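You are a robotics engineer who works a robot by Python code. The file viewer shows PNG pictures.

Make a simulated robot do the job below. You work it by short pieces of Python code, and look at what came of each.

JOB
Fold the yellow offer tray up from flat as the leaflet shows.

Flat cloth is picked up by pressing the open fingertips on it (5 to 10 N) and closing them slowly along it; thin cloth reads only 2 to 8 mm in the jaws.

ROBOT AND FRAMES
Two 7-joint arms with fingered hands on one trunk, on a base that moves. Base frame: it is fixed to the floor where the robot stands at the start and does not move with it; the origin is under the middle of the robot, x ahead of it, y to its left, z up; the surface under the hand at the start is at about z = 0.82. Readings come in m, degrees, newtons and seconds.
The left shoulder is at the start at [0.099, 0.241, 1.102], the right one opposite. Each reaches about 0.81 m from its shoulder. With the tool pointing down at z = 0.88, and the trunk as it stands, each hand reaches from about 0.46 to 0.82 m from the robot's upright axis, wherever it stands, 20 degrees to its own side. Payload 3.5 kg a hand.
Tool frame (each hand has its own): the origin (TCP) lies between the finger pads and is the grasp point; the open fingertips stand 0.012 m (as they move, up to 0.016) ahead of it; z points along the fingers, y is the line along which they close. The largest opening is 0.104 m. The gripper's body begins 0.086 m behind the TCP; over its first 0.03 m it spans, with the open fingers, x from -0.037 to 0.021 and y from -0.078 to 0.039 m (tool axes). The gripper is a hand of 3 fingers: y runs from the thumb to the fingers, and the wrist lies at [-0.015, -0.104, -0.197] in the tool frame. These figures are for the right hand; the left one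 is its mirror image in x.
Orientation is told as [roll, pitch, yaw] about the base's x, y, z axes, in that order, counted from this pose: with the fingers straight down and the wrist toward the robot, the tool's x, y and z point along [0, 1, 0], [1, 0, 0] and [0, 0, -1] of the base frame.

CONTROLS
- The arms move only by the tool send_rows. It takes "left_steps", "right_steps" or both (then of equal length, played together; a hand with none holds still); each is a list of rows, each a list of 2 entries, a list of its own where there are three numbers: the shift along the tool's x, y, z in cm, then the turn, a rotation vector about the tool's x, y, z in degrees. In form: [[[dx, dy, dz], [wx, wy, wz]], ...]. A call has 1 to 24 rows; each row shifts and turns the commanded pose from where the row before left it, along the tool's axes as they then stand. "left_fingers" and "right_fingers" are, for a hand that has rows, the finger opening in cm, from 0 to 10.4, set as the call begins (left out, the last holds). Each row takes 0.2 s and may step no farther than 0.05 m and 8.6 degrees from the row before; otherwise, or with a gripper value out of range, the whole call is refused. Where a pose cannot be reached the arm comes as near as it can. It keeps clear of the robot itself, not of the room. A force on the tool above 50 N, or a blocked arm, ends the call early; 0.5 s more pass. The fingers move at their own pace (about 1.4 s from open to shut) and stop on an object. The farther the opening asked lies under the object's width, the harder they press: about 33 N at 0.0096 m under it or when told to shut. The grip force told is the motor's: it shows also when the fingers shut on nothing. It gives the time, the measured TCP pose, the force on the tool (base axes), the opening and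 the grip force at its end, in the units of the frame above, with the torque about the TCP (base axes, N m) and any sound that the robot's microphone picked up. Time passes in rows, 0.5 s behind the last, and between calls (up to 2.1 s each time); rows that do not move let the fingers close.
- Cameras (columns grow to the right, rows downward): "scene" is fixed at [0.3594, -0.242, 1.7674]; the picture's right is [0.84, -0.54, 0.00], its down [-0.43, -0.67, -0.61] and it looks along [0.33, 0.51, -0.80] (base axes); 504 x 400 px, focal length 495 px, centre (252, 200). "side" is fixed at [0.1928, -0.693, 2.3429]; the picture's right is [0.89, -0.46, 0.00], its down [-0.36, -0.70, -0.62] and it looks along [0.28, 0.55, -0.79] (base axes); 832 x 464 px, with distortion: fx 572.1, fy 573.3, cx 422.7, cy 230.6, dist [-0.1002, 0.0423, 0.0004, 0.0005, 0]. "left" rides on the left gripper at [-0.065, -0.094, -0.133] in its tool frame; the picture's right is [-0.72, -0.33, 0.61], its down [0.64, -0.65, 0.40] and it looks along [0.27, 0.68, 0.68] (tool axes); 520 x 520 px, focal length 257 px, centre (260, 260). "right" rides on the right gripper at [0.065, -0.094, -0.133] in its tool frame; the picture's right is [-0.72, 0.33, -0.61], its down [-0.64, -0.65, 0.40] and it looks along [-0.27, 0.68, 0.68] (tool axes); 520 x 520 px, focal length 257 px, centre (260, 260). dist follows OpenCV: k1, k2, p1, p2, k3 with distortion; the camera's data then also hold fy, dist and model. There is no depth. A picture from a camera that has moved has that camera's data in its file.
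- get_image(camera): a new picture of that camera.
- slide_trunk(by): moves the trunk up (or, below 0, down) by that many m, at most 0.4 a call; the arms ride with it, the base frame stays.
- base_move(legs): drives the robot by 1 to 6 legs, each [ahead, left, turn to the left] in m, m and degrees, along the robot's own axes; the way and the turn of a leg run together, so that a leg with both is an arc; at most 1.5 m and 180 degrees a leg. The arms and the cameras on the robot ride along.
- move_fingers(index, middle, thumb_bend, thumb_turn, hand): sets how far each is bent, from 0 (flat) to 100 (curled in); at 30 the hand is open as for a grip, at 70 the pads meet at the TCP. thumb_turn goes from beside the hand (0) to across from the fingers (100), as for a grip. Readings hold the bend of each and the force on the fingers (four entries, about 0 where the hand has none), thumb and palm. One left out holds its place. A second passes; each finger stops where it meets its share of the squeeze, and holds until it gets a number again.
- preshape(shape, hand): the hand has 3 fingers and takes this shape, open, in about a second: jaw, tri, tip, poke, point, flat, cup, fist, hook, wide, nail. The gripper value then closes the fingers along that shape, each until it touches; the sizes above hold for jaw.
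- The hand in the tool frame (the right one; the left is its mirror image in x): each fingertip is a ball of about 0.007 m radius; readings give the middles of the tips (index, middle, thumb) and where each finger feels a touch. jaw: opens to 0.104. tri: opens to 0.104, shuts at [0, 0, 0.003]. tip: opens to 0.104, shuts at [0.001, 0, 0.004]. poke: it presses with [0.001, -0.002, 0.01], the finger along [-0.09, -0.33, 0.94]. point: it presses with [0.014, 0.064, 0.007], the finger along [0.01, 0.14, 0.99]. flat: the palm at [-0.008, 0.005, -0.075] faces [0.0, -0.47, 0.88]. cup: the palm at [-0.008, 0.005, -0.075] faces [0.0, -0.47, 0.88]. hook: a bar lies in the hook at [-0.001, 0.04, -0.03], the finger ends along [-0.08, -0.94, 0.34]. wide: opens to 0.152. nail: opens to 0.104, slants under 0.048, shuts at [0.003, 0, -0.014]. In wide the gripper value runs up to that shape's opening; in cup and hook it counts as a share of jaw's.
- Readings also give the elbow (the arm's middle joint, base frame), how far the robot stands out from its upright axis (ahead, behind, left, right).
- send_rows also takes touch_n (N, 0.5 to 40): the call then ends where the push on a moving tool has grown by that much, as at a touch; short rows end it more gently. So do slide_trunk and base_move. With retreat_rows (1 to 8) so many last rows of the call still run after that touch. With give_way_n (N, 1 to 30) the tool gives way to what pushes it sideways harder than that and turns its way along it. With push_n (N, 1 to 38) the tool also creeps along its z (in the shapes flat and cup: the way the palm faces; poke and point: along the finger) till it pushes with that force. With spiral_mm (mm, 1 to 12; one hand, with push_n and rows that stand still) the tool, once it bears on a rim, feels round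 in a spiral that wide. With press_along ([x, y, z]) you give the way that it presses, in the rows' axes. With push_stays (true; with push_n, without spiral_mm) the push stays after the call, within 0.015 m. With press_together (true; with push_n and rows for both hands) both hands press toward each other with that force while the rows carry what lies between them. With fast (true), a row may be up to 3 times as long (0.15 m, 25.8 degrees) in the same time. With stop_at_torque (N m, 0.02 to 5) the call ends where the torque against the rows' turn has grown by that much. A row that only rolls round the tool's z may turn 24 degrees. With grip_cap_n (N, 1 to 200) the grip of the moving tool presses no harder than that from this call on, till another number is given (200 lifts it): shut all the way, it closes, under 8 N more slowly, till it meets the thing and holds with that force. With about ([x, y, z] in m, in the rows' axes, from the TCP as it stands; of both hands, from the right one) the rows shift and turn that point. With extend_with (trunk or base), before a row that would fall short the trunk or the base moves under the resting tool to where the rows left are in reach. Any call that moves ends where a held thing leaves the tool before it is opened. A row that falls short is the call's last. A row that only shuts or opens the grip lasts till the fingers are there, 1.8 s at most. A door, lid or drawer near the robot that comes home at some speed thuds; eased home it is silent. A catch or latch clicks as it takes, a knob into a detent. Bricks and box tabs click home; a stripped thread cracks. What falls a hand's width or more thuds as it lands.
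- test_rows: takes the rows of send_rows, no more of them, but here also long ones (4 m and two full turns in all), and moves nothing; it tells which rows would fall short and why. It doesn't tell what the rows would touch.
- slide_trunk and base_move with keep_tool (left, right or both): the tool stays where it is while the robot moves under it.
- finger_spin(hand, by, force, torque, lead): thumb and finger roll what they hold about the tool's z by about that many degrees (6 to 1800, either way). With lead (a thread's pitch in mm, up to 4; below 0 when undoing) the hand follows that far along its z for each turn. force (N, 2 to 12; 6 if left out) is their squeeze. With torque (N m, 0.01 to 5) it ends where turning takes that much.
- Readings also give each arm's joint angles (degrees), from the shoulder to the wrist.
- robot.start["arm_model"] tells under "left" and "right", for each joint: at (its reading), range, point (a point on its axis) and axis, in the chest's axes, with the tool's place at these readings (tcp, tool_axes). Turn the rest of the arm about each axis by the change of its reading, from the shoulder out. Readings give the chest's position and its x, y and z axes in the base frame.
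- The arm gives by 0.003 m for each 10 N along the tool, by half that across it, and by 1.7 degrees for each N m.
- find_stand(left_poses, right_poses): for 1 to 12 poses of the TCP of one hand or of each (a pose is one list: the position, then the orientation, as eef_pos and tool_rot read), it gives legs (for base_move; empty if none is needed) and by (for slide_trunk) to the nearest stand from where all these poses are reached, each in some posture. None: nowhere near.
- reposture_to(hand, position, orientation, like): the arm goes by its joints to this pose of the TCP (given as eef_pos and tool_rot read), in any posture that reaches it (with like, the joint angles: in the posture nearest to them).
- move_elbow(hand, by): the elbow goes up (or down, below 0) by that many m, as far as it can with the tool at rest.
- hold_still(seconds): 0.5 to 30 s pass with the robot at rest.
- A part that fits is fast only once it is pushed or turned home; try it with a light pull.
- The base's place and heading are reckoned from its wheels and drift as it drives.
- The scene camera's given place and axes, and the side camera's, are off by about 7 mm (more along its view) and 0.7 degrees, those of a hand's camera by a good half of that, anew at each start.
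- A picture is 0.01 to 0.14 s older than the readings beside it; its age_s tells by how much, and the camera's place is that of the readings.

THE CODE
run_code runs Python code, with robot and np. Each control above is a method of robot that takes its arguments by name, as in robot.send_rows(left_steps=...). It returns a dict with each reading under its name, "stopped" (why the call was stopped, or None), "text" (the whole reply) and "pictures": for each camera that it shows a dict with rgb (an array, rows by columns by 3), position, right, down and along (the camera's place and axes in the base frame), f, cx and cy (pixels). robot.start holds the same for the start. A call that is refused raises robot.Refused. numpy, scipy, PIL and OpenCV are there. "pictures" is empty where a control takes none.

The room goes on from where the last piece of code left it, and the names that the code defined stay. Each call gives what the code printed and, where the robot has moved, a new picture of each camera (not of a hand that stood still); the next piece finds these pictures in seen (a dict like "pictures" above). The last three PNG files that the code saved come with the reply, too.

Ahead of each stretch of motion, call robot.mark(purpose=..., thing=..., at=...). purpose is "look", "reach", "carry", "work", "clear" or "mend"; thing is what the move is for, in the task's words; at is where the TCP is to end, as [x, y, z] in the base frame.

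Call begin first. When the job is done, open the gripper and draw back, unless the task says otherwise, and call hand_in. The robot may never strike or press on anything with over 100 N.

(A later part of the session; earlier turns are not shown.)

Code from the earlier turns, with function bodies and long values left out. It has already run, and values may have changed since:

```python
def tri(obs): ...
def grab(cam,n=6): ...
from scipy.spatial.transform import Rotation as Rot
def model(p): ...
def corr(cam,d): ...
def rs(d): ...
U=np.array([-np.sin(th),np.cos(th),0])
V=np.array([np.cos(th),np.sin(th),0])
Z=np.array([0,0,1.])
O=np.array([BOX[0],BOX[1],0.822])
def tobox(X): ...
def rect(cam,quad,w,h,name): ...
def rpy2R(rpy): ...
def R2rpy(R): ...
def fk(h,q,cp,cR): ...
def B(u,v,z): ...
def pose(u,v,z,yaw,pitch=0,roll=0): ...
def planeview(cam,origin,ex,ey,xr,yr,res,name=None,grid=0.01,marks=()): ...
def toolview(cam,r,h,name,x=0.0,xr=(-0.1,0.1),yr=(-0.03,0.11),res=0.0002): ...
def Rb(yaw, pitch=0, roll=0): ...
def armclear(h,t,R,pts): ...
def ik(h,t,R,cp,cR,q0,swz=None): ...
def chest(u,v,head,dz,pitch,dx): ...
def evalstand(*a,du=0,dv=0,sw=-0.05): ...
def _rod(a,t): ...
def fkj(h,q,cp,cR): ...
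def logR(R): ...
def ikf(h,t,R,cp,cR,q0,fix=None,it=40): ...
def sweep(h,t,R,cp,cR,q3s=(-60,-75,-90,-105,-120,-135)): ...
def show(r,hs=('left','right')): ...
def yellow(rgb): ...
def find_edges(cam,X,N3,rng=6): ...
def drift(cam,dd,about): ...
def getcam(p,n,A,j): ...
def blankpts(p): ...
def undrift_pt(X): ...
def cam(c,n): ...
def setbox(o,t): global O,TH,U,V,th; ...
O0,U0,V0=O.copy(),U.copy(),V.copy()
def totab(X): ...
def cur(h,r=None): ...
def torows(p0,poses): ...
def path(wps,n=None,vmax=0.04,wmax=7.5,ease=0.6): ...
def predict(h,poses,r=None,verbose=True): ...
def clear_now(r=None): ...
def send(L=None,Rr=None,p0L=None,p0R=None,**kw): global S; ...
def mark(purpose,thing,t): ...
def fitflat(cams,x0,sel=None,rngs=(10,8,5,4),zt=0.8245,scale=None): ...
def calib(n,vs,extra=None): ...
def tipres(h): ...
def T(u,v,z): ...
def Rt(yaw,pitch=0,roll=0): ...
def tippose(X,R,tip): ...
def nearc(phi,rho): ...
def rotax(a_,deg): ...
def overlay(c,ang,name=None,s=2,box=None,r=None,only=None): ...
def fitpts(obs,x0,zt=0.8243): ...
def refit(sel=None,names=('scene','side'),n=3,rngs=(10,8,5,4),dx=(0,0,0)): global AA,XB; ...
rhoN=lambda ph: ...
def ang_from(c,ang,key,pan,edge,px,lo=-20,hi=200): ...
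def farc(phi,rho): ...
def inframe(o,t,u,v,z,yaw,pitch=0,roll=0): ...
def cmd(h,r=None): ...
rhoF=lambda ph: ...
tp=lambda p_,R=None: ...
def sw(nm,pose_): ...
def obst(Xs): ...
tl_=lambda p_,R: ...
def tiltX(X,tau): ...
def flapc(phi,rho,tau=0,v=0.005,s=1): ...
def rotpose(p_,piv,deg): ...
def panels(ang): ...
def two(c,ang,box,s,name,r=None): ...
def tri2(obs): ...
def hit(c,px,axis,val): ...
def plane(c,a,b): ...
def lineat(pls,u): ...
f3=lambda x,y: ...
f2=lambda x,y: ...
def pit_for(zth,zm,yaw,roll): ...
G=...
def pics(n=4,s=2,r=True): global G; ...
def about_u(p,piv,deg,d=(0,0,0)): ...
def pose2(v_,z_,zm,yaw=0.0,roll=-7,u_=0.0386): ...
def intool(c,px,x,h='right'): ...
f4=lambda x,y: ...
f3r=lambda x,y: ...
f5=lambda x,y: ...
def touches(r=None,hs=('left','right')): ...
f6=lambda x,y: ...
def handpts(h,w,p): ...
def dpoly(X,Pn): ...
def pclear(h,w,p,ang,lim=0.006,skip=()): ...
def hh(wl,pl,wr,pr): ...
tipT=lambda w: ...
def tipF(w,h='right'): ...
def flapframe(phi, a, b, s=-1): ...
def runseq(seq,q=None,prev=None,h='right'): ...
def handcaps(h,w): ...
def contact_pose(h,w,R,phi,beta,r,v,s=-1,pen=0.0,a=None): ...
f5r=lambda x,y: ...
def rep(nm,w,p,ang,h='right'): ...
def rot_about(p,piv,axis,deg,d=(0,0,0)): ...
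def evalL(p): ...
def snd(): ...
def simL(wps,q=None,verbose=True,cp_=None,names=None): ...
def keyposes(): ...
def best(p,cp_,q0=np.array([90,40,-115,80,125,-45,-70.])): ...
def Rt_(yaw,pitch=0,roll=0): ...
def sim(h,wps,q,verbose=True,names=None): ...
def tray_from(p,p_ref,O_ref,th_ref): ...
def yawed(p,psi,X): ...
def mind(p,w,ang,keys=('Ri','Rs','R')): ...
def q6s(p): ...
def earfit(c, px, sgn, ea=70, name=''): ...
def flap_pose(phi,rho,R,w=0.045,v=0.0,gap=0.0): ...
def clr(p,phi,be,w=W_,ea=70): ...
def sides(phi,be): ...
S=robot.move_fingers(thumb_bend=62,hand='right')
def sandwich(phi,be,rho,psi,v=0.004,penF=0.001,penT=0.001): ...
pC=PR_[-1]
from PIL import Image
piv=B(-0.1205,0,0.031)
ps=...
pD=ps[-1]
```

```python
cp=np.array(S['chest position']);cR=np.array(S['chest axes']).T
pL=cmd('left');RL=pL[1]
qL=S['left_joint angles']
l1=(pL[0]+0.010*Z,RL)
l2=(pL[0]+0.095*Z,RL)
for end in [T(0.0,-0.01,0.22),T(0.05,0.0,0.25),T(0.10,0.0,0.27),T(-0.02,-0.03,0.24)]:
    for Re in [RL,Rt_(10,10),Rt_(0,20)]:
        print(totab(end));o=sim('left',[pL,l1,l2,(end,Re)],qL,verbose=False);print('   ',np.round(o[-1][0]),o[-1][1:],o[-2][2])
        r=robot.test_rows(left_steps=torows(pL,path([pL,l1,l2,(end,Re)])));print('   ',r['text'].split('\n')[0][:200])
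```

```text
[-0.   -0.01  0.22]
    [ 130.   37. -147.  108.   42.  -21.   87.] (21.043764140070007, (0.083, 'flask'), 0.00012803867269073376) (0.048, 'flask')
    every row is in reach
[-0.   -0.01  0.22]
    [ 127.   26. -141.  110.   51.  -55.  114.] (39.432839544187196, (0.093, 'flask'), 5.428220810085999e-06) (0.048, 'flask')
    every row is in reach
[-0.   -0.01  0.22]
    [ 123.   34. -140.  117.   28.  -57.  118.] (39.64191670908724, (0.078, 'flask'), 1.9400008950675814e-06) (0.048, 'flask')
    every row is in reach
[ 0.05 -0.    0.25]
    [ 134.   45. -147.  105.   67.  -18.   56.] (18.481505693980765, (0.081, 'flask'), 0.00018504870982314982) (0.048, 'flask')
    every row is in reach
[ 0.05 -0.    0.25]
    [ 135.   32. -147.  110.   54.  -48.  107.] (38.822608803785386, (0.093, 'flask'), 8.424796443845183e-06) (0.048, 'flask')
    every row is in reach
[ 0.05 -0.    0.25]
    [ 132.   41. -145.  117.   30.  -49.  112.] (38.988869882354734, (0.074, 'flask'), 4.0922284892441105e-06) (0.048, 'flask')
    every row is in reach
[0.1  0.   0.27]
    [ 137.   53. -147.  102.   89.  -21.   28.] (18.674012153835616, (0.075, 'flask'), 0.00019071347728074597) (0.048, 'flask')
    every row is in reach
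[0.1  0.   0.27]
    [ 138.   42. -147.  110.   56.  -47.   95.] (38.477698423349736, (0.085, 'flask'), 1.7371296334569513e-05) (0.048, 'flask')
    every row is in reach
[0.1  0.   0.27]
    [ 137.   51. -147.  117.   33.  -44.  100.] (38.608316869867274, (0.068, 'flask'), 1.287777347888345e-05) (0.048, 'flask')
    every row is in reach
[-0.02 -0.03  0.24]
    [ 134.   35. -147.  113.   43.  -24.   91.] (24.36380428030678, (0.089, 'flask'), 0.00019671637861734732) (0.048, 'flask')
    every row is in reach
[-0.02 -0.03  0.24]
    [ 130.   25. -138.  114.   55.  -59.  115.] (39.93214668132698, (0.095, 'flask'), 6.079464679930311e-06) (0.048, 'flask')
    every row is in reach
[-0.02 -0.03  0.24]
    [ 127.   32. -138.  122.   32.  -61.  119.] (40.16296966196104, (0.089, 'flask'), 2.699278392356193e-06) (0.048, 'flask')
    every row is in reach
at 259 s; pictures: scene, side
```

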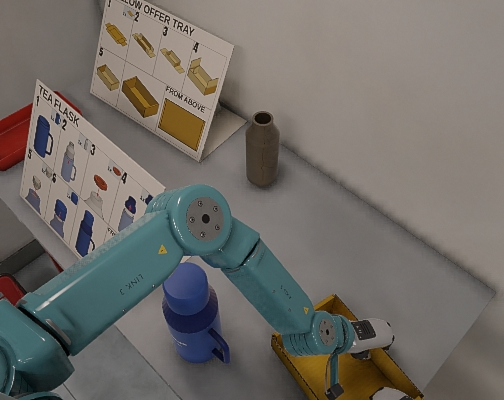

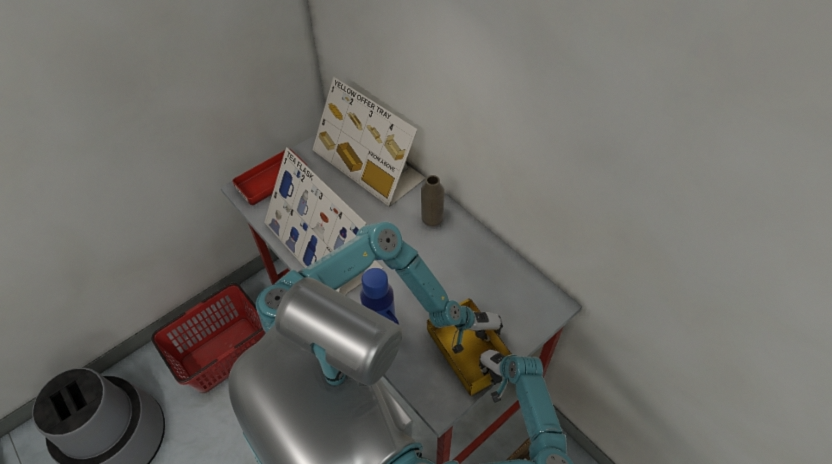

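```python
def slid(p,du,dv,dyaw):
    Rm=Rot.from_rotvec([0,0,np.radians(dyaw)]).as_matrix()
    return (O+Rm@(p[0]-O)+du*U0+dv*V0,Rm@p[1])
for du,dv,dy in [(0.05,0.03,-7),(0.07,0.06,-13.6),(0.10,0.09,-13.6),(0.1255,0.107,-13.6)]:
    e=slid(pD,du,dv,dy)
    up=(e[0]+0.09*Z,e[1])
    r=robot.test_rows(right_steps=torows(pD,path([pD,e])+path([e,up])))
    print(du,dv,dy,totab(e[0]),r['text'].split('\n')[0][:300])
    sim('right',[pD,e,up],S['right_joint angles'])
```

```text
0.05 0.03 -7 [-0.1843 -0.1125  0.032 ] every row is in reach
1 [ 68.  21. -89.  81.  75. -47. -17.] min q6 47 (0.195, 'flask') err 0.0000 elbow [-0.497 -0.282  0.303] wrist [-0.275 -0.125  0.236]
2 [ 76.  24. -85.  91.  79. -55. -11.] min q6 48 (0.195, 'flask') err 0.0000 elbow [-0.514 -0.27   0.346] wrist [-0.275 -0.125  0.326]
0.07 0.06 -13.6 [-0.1596 -0.0948  0.032 ] every row is in reach
1 [ 68.  15. -89.  76.  71. -46.  -8.] min q6 46 (0.188, 'flask') err 0.0000 elbow [-0.47  -0.274  0.302] wrist [-0.248 -0.117  0.236]
2 [ 77.  19. -85.  86.  74. -55.  -2.] min q6 47 (0.188, 'flask') err 0.0000 elbow [-0.488 -0.261  0.345] wrist [-0.248 -0.117  0.326]
0.1 0.09 -13.6 [-0.1296 -0.0648  0.032 ] every row is in reach
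1 [ 69.   6. -87.  62.  76. -46. -16.] min q6 46 (0.188, 'flask') err 0.0000 elbow [-0.423 -0.265  0.305] wrist [-0.218 -0.087  0.236]
2 [ 78.  10. -85.  73.  78. -54.  -8.] min q6 47 (0.188, 'flask') err 0.0000 elbow [-0.444 -0.251  0.349] wrist [-0.218 -0.087  0.326]
0.1255 0.107 -13.6 [-0.1041 -0.0478  0.032 ] every row is in reach
1 [ 70.  -2. -86.  49.  80. -46. -23.] min q6 46 (0.176, 'flask') err 0.0001 elbow [-0.381 -0.264  0.309] wrist [-0.193 -0.07   0.236]
2 [ 79.   3. -85.  63.  80. -54. -13.] min q6 47 (0.179, 'flask') err 0.0000 elbow [-0.408 -0.247  0.352] wrist [-0.193 -0.07   0.326]
at 259 s; pictures: scene, side
```

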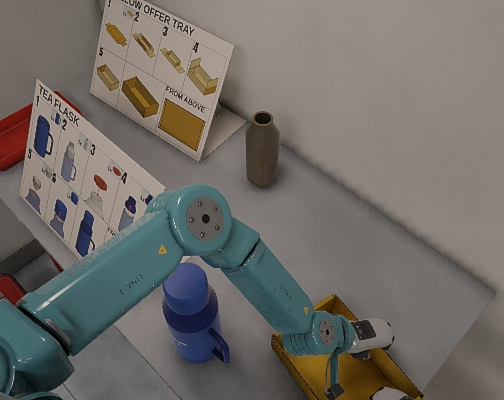

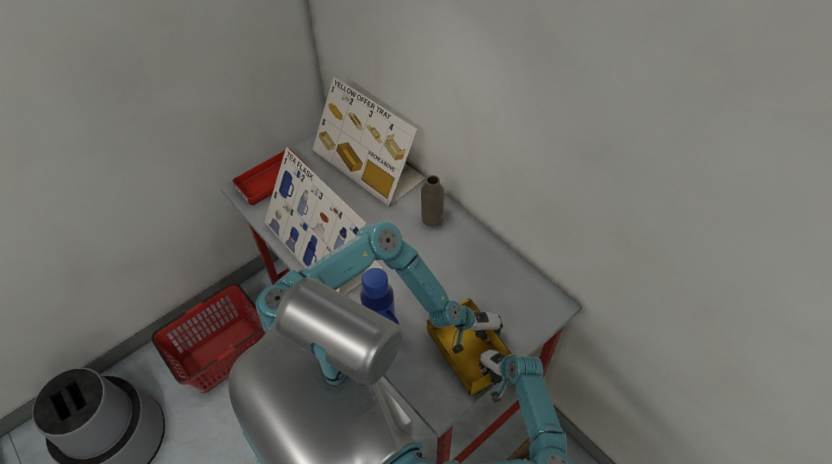

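```python
l0=(pL[0]+0.007*Z,RL);l1=(pL[0]+0.012*Z,RL)
l2=(pL[0]+0.085*Z+0.003*U,RL)
l3=(T(-0.09,-0.025,0.16),Rt_(-18,10))
l4=(T(0.05,-0.01,0.24),Rt_(-5,10))
PL1=[(pL[0]+0.004*Z,RL),l0,(pL[0]+0.009*Z,RL),l1]+path([l1,l2,l3,l4],vmax=0.035)
print(len(PL1))
print([hh(0.04,p,0.01,cur('right'))[0] for p in PL1])
o=predict('left',PL1);print([round(x[0],3) for x in o])
print(robot.test_rows(left_steps=torows(pL,PL1))['text'][:200])
eR=slid((pD[0]+0.0015*Z,pD[1]),0.11,0.09,10)
print(totab(eR[0]),hh(0.04,l4,0.01,eR),hh(0.04,l4,0.045,(eR[0]+0.09*Z,eR[1])))
sim('right',[pD,eR,(eR[0]+0.09*Z,eR[1])],S['right_joint angles'])
print(robot.test_rows(right_steps=torows(pD,path([pD,eR])))['text'][:200])
```

```text
14
[0.033, 0.032, 0.032, 0.032, 0.036, 0.047, 0.066, 0.091, 0.122, 0.155, 0.189, 0.219, 0.241, 0.258]
left rows 14 min clear 0.035 flask at 0 max ik err 0.0001 end q [ 134.   40. -147.  112.   47.  -38.   95.] elbow [ 0.2476 -0.306   0.5691]
[0.035, 0.036, 0.038, 0.04, 0.054, 0.067, 0.087, 0.101, 0.099, 0.1, 0.104, 0.109, 0.114, 0.118]
every row is in reach
left fingertips at the last pose, as now bent (base frame): [[0.705, 0.117, 1.055], [0.701, 0.133, 1.058], [0.689, 0.119, 1.056]]
[-0.1299 -0.0191  0.0335] (0.154, 'idx_tip', 'body') (0.121, 'idx_dist', 'body')
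1 [ 73. -20. -75.   2. 102. -62. -84.] min q6 49 (0.215, 'flask') err 0.0168 elbow [-0.336 -0.266  0.323] wrist [-0.224 -0.024  0.237]
2 [ 83. -20. -74.   2. 102. -71. -79.] min q6 63 (0.197, 'wall') err 0.0091 elbow [-0.287 -0.264  0.387] wrist [-0.219  0.001  0.327]
right hand would fall short: row 4 (row 4: the arm is stretched; short by 0.017 m and 1.0 degrees; the last pose is in reach with the trunk moved by -0.15 m; with extend_with the robot looks for a pla
at 259 s; pictures: scene, side
```

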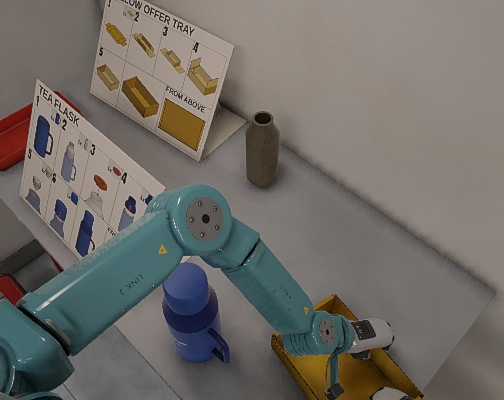

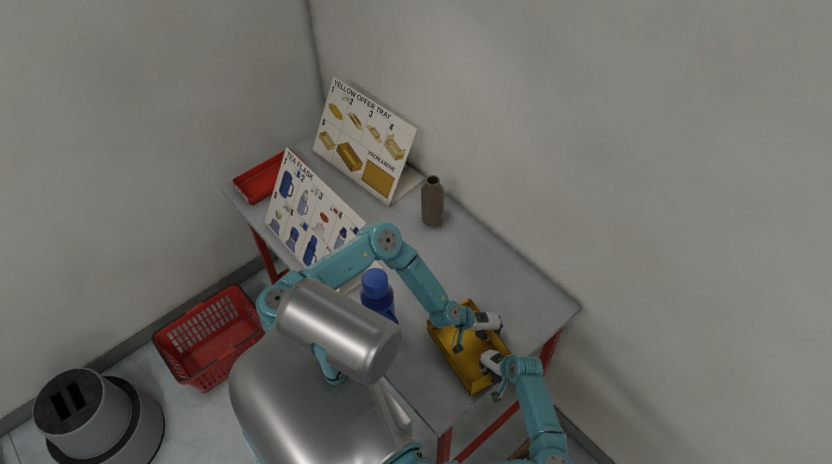

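```python
l3=(T(-0.085,-0.025,0.16),RL)
PL1=[(pL[0]+0.004*Z,RL),l0,(pL[0]+0.009*Z,RL),l1]+path([l1,l2,l3],vmax=0.035)
mark('clear','yellow offer tray',l3[0])
send(L=PL1,p0L=pL,left_fingers=4.0)
show(S);snd();clear_now()
pics(3,2,r=False)
```

```text
t 261.2 stopped: None | sound: []
left tcp [0.0532 0.0751 0.1562] rot [-0.3, -10.1, -11.4] F(uvz) [-0.4  0.1 -0.6] w 0.039 bend [54.0, 55.0, 55.0, 100.0] ff [0.0, 0.1, 0.0, 0.0, 0.1, 0.1]
   tips [[0.0397, 0.0995, 0.1569], [0.0562, 0.1047, 0.1572], [0.0599, 0.0495, 0.1482]] q [108.0, 31.7, -127.3, 105.3, 33.9, -38.0, 89.3]
right tcp [-0.1139 -0.0004  0.035 ] rot [0.1, 3.6, 93.4] F(uvz) [-2.4 -0.7  5.3] w 0.0104 bend [70.0, 68.0, 66.0, 100.0] ff [6.6, 0.8, 0.0, 0.0, 9.2, 0.1]
   tips [[-0.1047, -0.0066, 0.0331], [-0.1038, 0.0109, 0.0312], [-0.1255, -0.0007, 0.0336]] q [68.3, 29.8, -89.0, 87.0, 84.3, -46.8, -31.4]
chest [0.2234, -0.2133, 1.2594] [0.9781, 0.1886, -0.0882] robot [0.1937, -0.2151, 10.7] out [0.61, 0.24, 0.453, 0.43] trunk [-0.353, 0.401]
grip 12.0 0.0 []
left clear {'flask': 0.089} elbow [ 0.2046 -0.2461  0.4787]
right clear {} elbow [-0.5396 -0.297   0.3116]
at 261 s; pictures: scene, left, side, c.png, d.png
```

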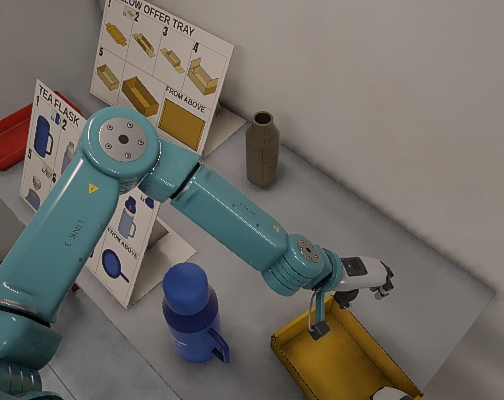

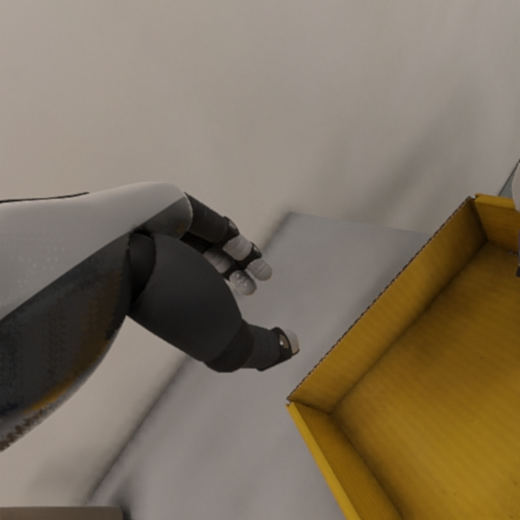

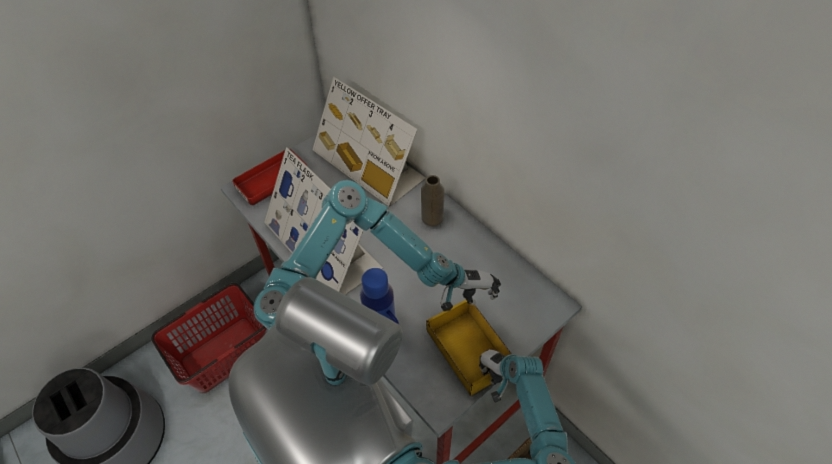

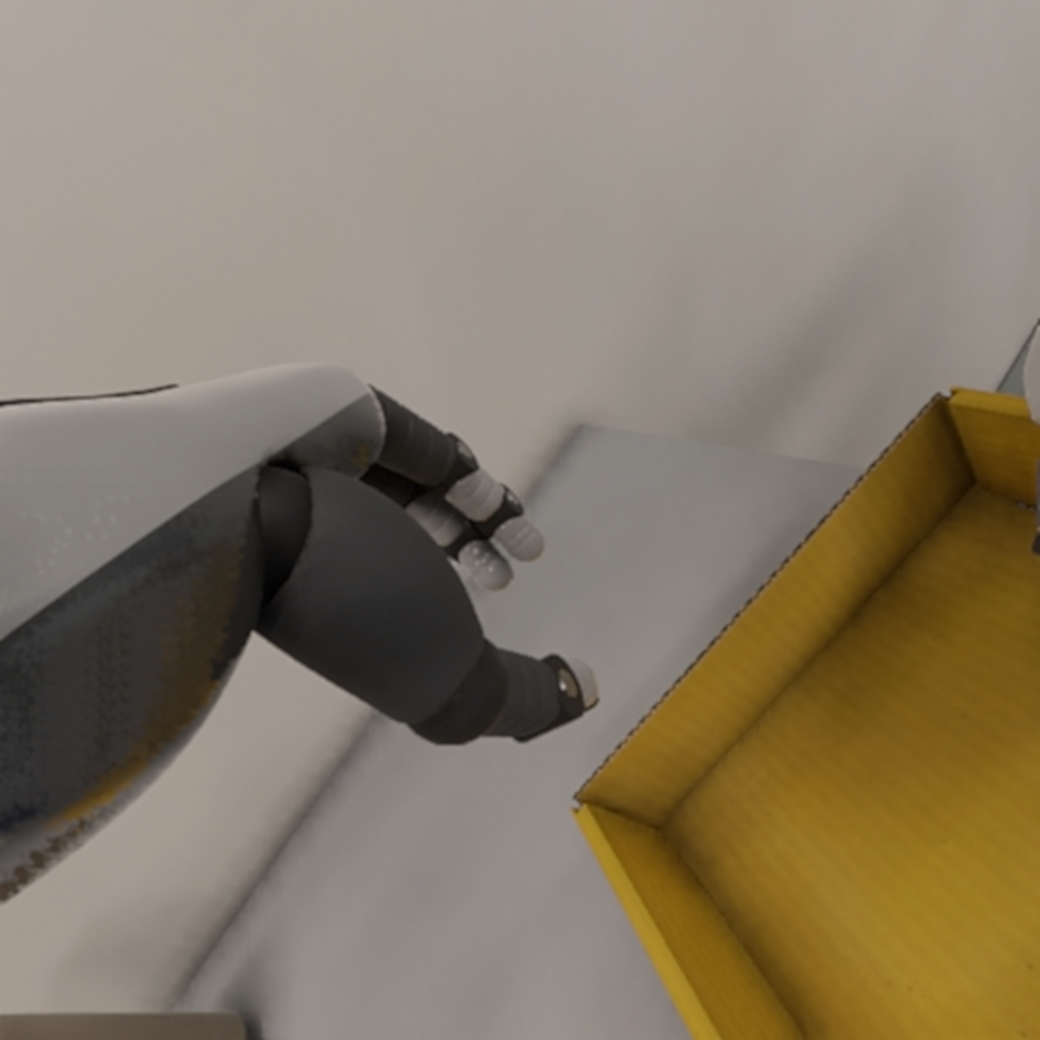

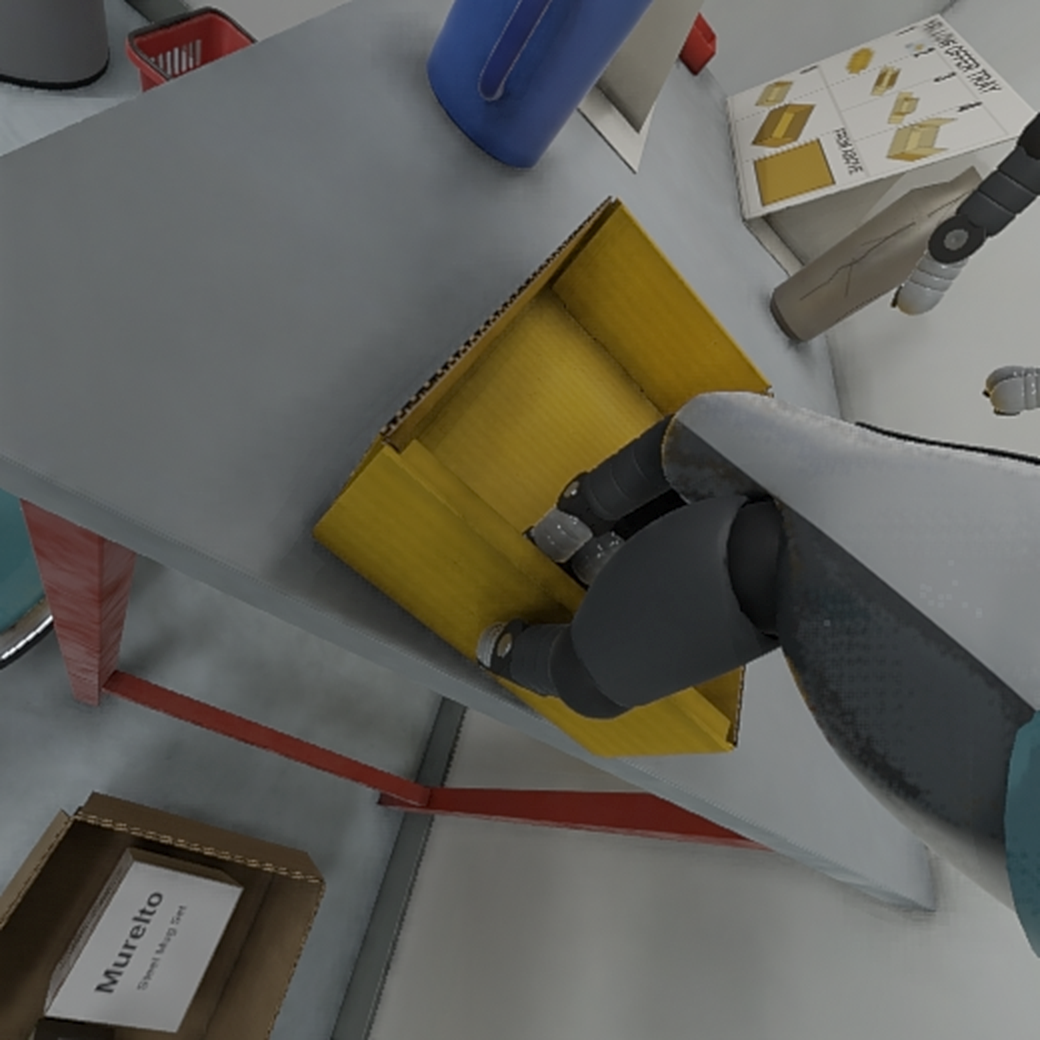

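```python
cp=np.array(S['chest position']);cR=np.array(S['chest axes']).T
cR_=cmd('right');print(tobox(cR_[0]),tobox(pD[0]),tobox(cur('right')[0]))
pS=(cR_[0]+0.001*Z,cR_[1])
eR=slid((cR_[0]+0.0015*Z,cR_[1]),0.06,0.035,5)
PR=path([cR_,eR],n=8)
l4=(T(0.01,-0.02,0.21),RL)
PL=path([cmd('left'),l4],n=8)
sim('right',[cR_,eR,(eR[0]+0.09*Z,eR[1])],S['right_joint angles'])
o=predict('left',PL)
print([hh(0.04,a,0.01,b)[0] for a,b in zip(PL,PR)])
print(robot.test_rows(right_steps=torows(cR_,PR),left_steps=torows(cmd('left'),PL))['text'][:200])
st=robot.start['pictures']
print(st.keys())
a=Image.fromarray(st['scene']['rgb']).crop((220,95,310,200)).resize((540,630),Image.LANCZOS)
b=Image.fromarray(G['scene']['rgb']).crop((220,95,310,200)).resize((540,630),Image.LANCZOS)
c=Image.new('RGB',(1080,630));c.paste(a,(0,0));c.paste(b,(540,0));c.save('e.png')
```

```text
[-0.1136 -0.0003  0.0334] [-0.1144 -0.002   0.032 ] [-0.1139 -0.0004  0.035 ]
1 [ 70.  14. -86.  65.  92. -52. -45.] min q6 48 (0.207, 'flask') err 0.0000 elbow [-0.461 -0.268  0.309] wrist [-0.271 -0.075  0.238]
2 [ 78.  18. -84.  76.  93. -58. -36.] min q6 53 (0.207, 'flask') err 0.0000 elbow [-0.483 -0.257  0.353] wrist [-0.271 -0.075  0.328]
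left rows 8 min clear 0.081 flask at 3 max ik err 0.0000 end q [ 123.   45. -138.  110.   45.  -27.   76.] elbow [ 0.2662 -0.2978  0.5241]
[0.128, 0.131, 0.135, 0.139, 0.143, 0.147, 0.151, 0.153]
every row is in reach
left fingertips at the last pose, as now bent (base frame): [[0.72, 0.07, 1.034], [0.724, 0.087, 1.034], [0.668, 0.086, 1.025]]
right fingertips at the last pose, as now bent (ba
dict_keys(['scene', 'right', 'left', 'side'])
at 261 s; pictures: scene, side, e.png
```

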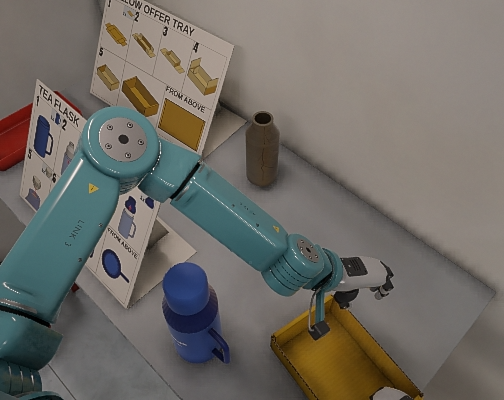

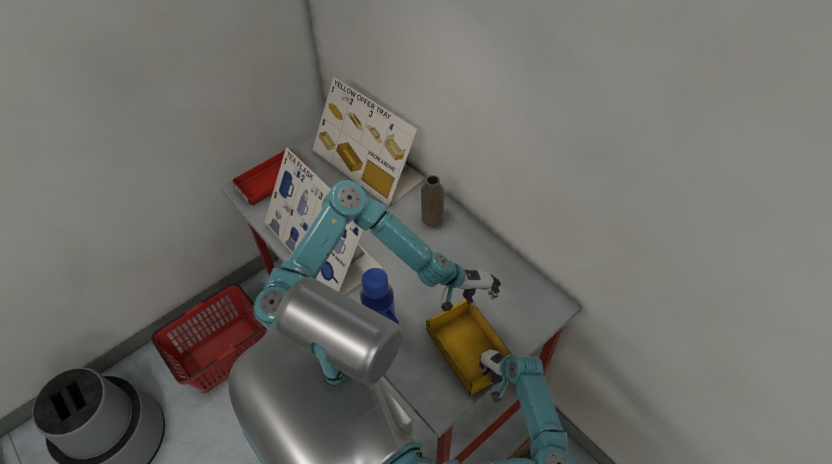

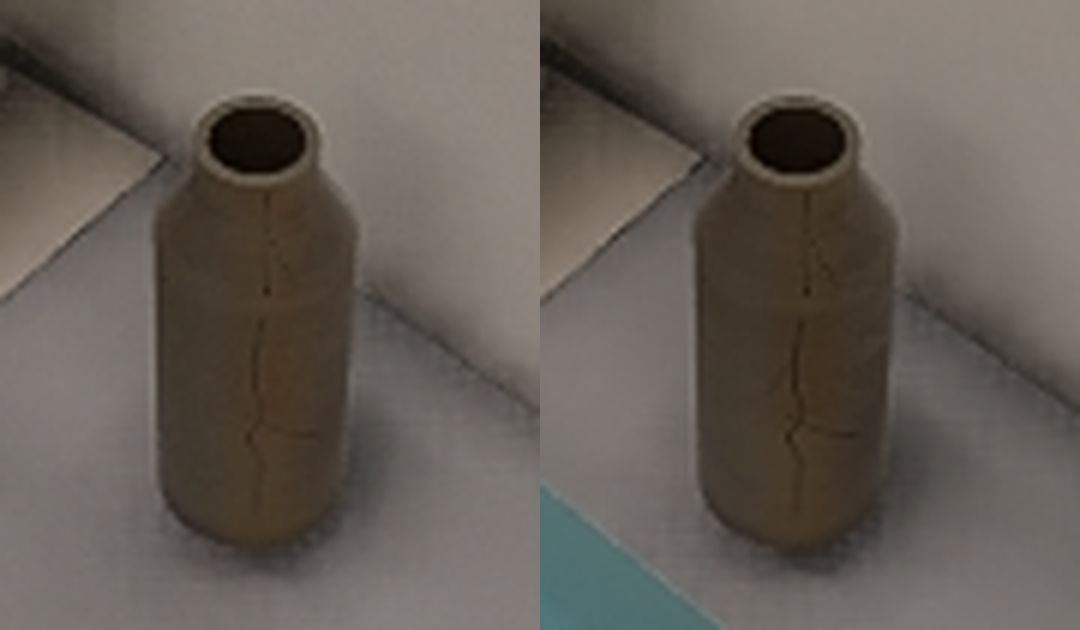

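```python
mark('carry','yellow offer tray, in from the table edge',eR[0])
send(L=PL,p0L=cmd('left'),Rr=PR,p0R=cR_)
show(S);snd();clear_now();touches(hs=('right',))
pics(3,2,r=False)
```

```text
t 263.3 stopped: None | sound: []
left tcp [0.1486 0.0621 0.21  ] rot [-0.1, -10.1, -10.8] F(uvz) [-0.7  0.1 -0.3] w 0.039 bend [54.0, 55.0, 55.0, 100.0] ff [0.1, 0.0, 0.0, 0.0, 0.1, 0.0]
   tips [[0.1354, 0.0867, 0.2107], [0.1519, 0.0917, 0.2111], [0.1551, 0.0365, 0.202]] q [114.6, 50.5, -125.3, 110.2, 49.7, -33.8, 64.3]
right tcp [-0.0473  0.0318  0.0344] rot [0.3, 3.7, 98.8] F(uvz) [-0.9 -0.5  1.4] w 0.0093 bend [70.0, 68.0, 66.0, 100.0] ff [5.9, 3.2, 0.0, 0.0, 9.5, 0.1]
   tips [[-0.0391, 0.0252, 0.0308], [-0.0359, 0.0418, 0.0296], [-0.0585, 0.033, 0.0334]] q [69.1, 13.3, -85.6, 64.2, 91.9, -52.4, -46.1]
chest [0.2237, -0.2127, 1.2617] [0.9781, 0.1887, -0.0877] robot [0.1937, -0.2151, 10.7] out [0.608, 0.24, 0.534, 0.35] trunk [-0.353, 0.401]
grip 12.0 0.0 []
left clear {'flask': 0.094} elbow [ 0.2885 -0.3038  0.49  ]
right clear {} elbow [-0.4612 -0.2687  0.3092]
right touch [[-0.0441, 0.0255, 0.0312], [-0.0402, 0.0428, 0.0298], [-0.0516, 0.0333, 0.0329]] tool tips [[0.0058, 0.009, 0.0031], [-0.011, 0.0107, 0.0041], [-0.0002, -0.0112, 0.0017]] [[0.006, 0.0039, 0.003], [-0.0116, 0.0063, 0.0041], [-0.0011, -0.0043, 0.0018]]
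at 263 s; pictures: scene, right, left, side, c.png, d.png
```

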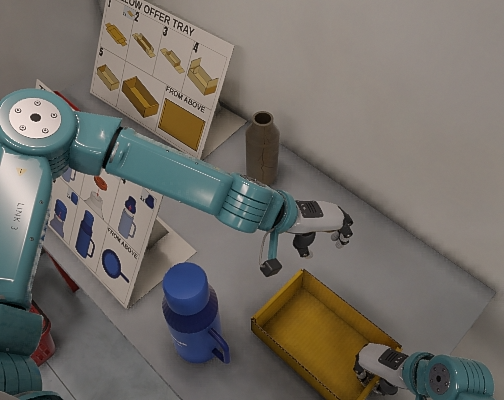

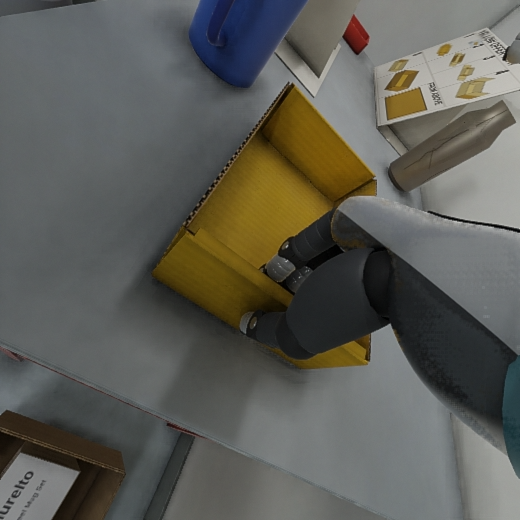

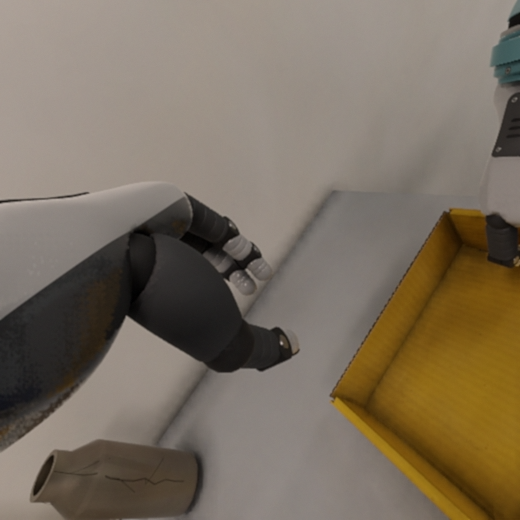

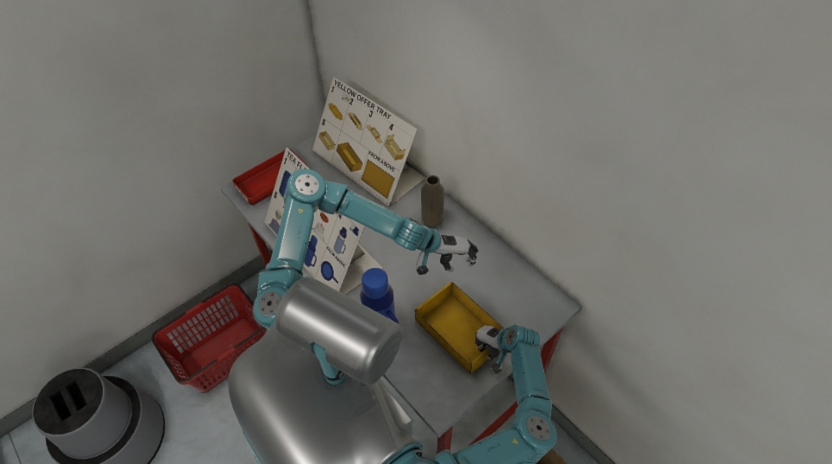

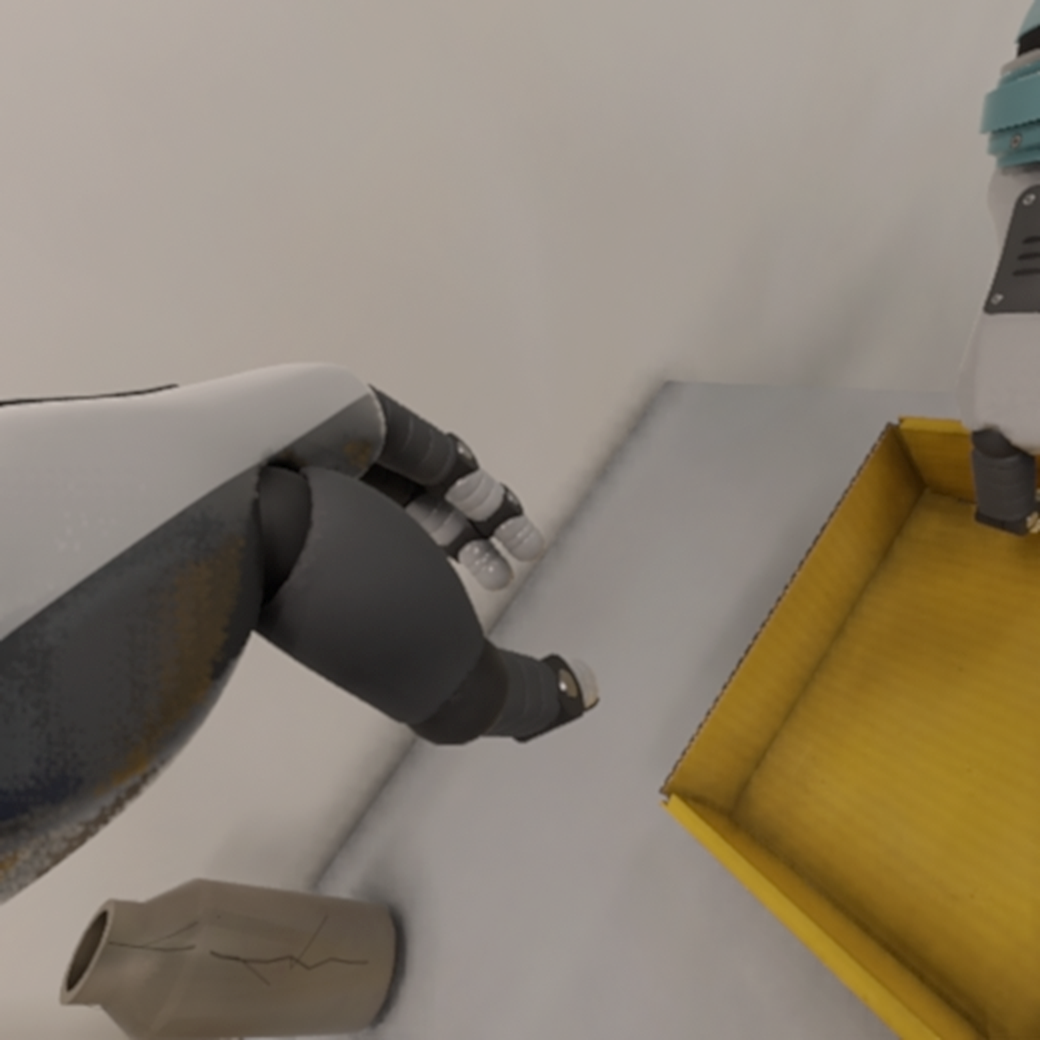

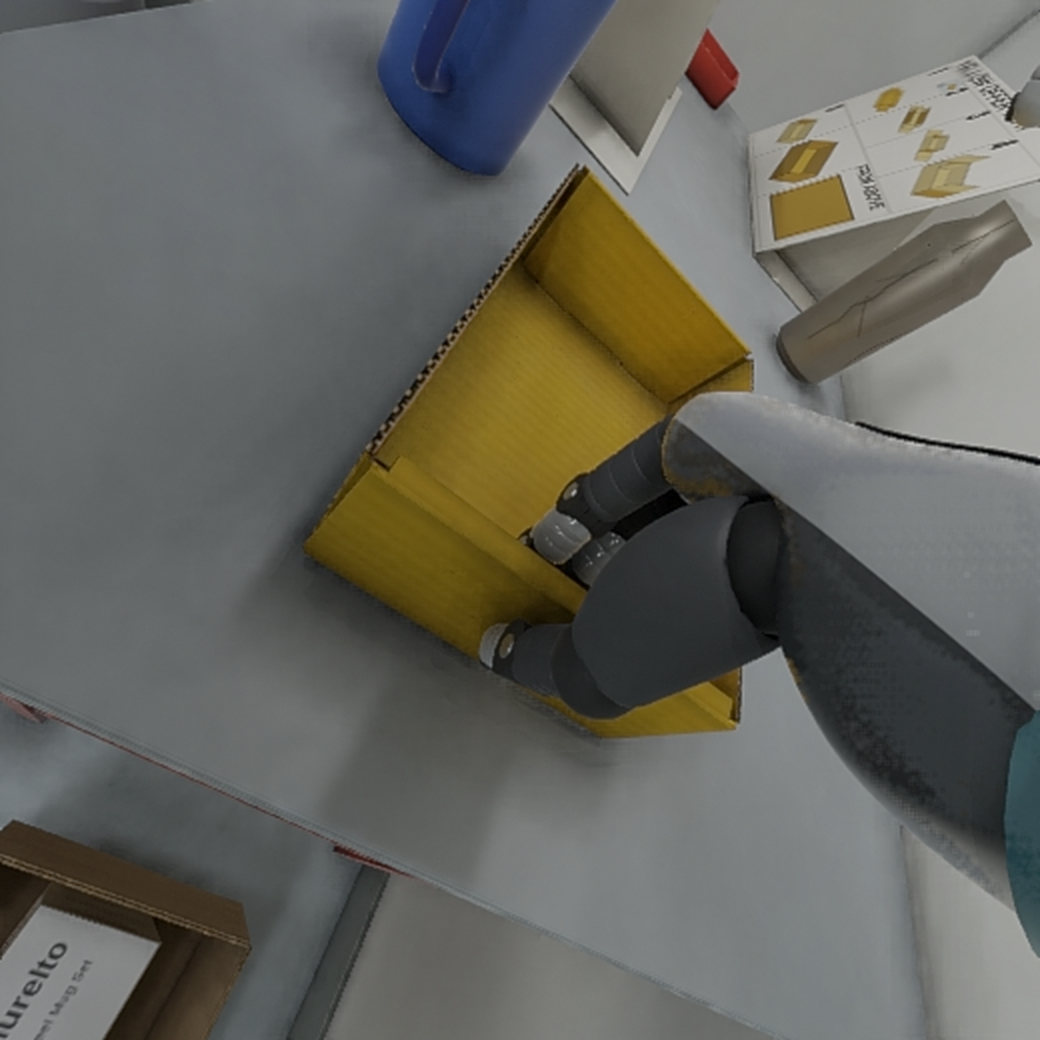

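```python
cp=np.array(S['chest position']);cR=np.array(S['chest axes']).T
p0=eR
r1=(p0[0]+0.003*Z,p0[1]);r2=(p0[0]+0.06*Z,p0[1]);r3=(T(-0.235,-0.115,0.19),p0[1])
PR=[p0,(p0[0]+0.001*Z,p0[1]),r1]+path([r1,r2,r3],vmax=0.035)
o=predict('right',PR)
t=robot.test_rows(right_steps=torows(p0,PR))['text'];print(t[:100])
if t.startswith('every row'):
    mark('clear','yellow offer tray',r3[0])
    send(Rr=PR,p0R=p0,right_fingers=5.0)
    show(S);snd();clear_now()
    pics(4,2,r=False)
    overlay(G['scene'],None,'e.png',s=5,box=(230,250,430,400))
```

```text
right rows 8 min clear 0.207 flask at 0 max ik err 0.0001 end q [ 83.  31. -81.  94.  96. -63. -30.] elbow [-0.5503 -0.2773  0.3838]
every row is in reach
right fingertips at the last pose, as now bent (base frame): [[0.651, -0.172, 
t 266.8 stopped: None | sound: []
left tcp [0.1503 0.0624 0.2108] rot [-0.1, -10.1, -10.8] F(uvz) [ 0.  -0.2  0. ] w 0.039 bend [54.0, 55.0, 55.0, 100.0] ff [0.0, 0.0, 0.0, 0.1, 0.0, 0.0]
   tips [[0.1371, 0.087, 0.2115], [0.1536, 0.092, 0.2119], [0.1567, 0.0368, 0.2028]] q [114.8, 50.5, -125.4, 110.2, 49.9, -33.8, 64.1]
right tcp [-0.1071  0.012   0.187 ] rot [0.2, 3.7, 98.8] F(uvz) [-0.3  0.3 -0.1] w 0.0472 bend [51.0, 51.0, 51.0, 100.0] ff [0.0, 0.1, 0.0, 0.0, 0.0, 0.0]
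   tips [[-0.077, 0.004, 0.181], [-0.0739, 0.0201, 0.1806], [-0.1397, 0.0149, 0.1859]] q [82.3, 30.8, -80.5, 93.0, 95.5, -64.2, -30.2]
chest [0.2237, -0.212, 1.2595] [0.978, 0.1887, -0.0884] robot [0.1937, -0.2151, 10.7] out [0.609, 0.24, 0.534, 0.439] trunk [-0.353, 0.401]
grip 0.0 0.1 []
left clear {'flask': 0.092} elbow [ 0.2885 -0.3038  0.49  ]
right clear {} elbow [-0.5463 -0.2765  0.3776]
at 267 s; pictures: scene, right, side, c.png, d.png, e.png
```

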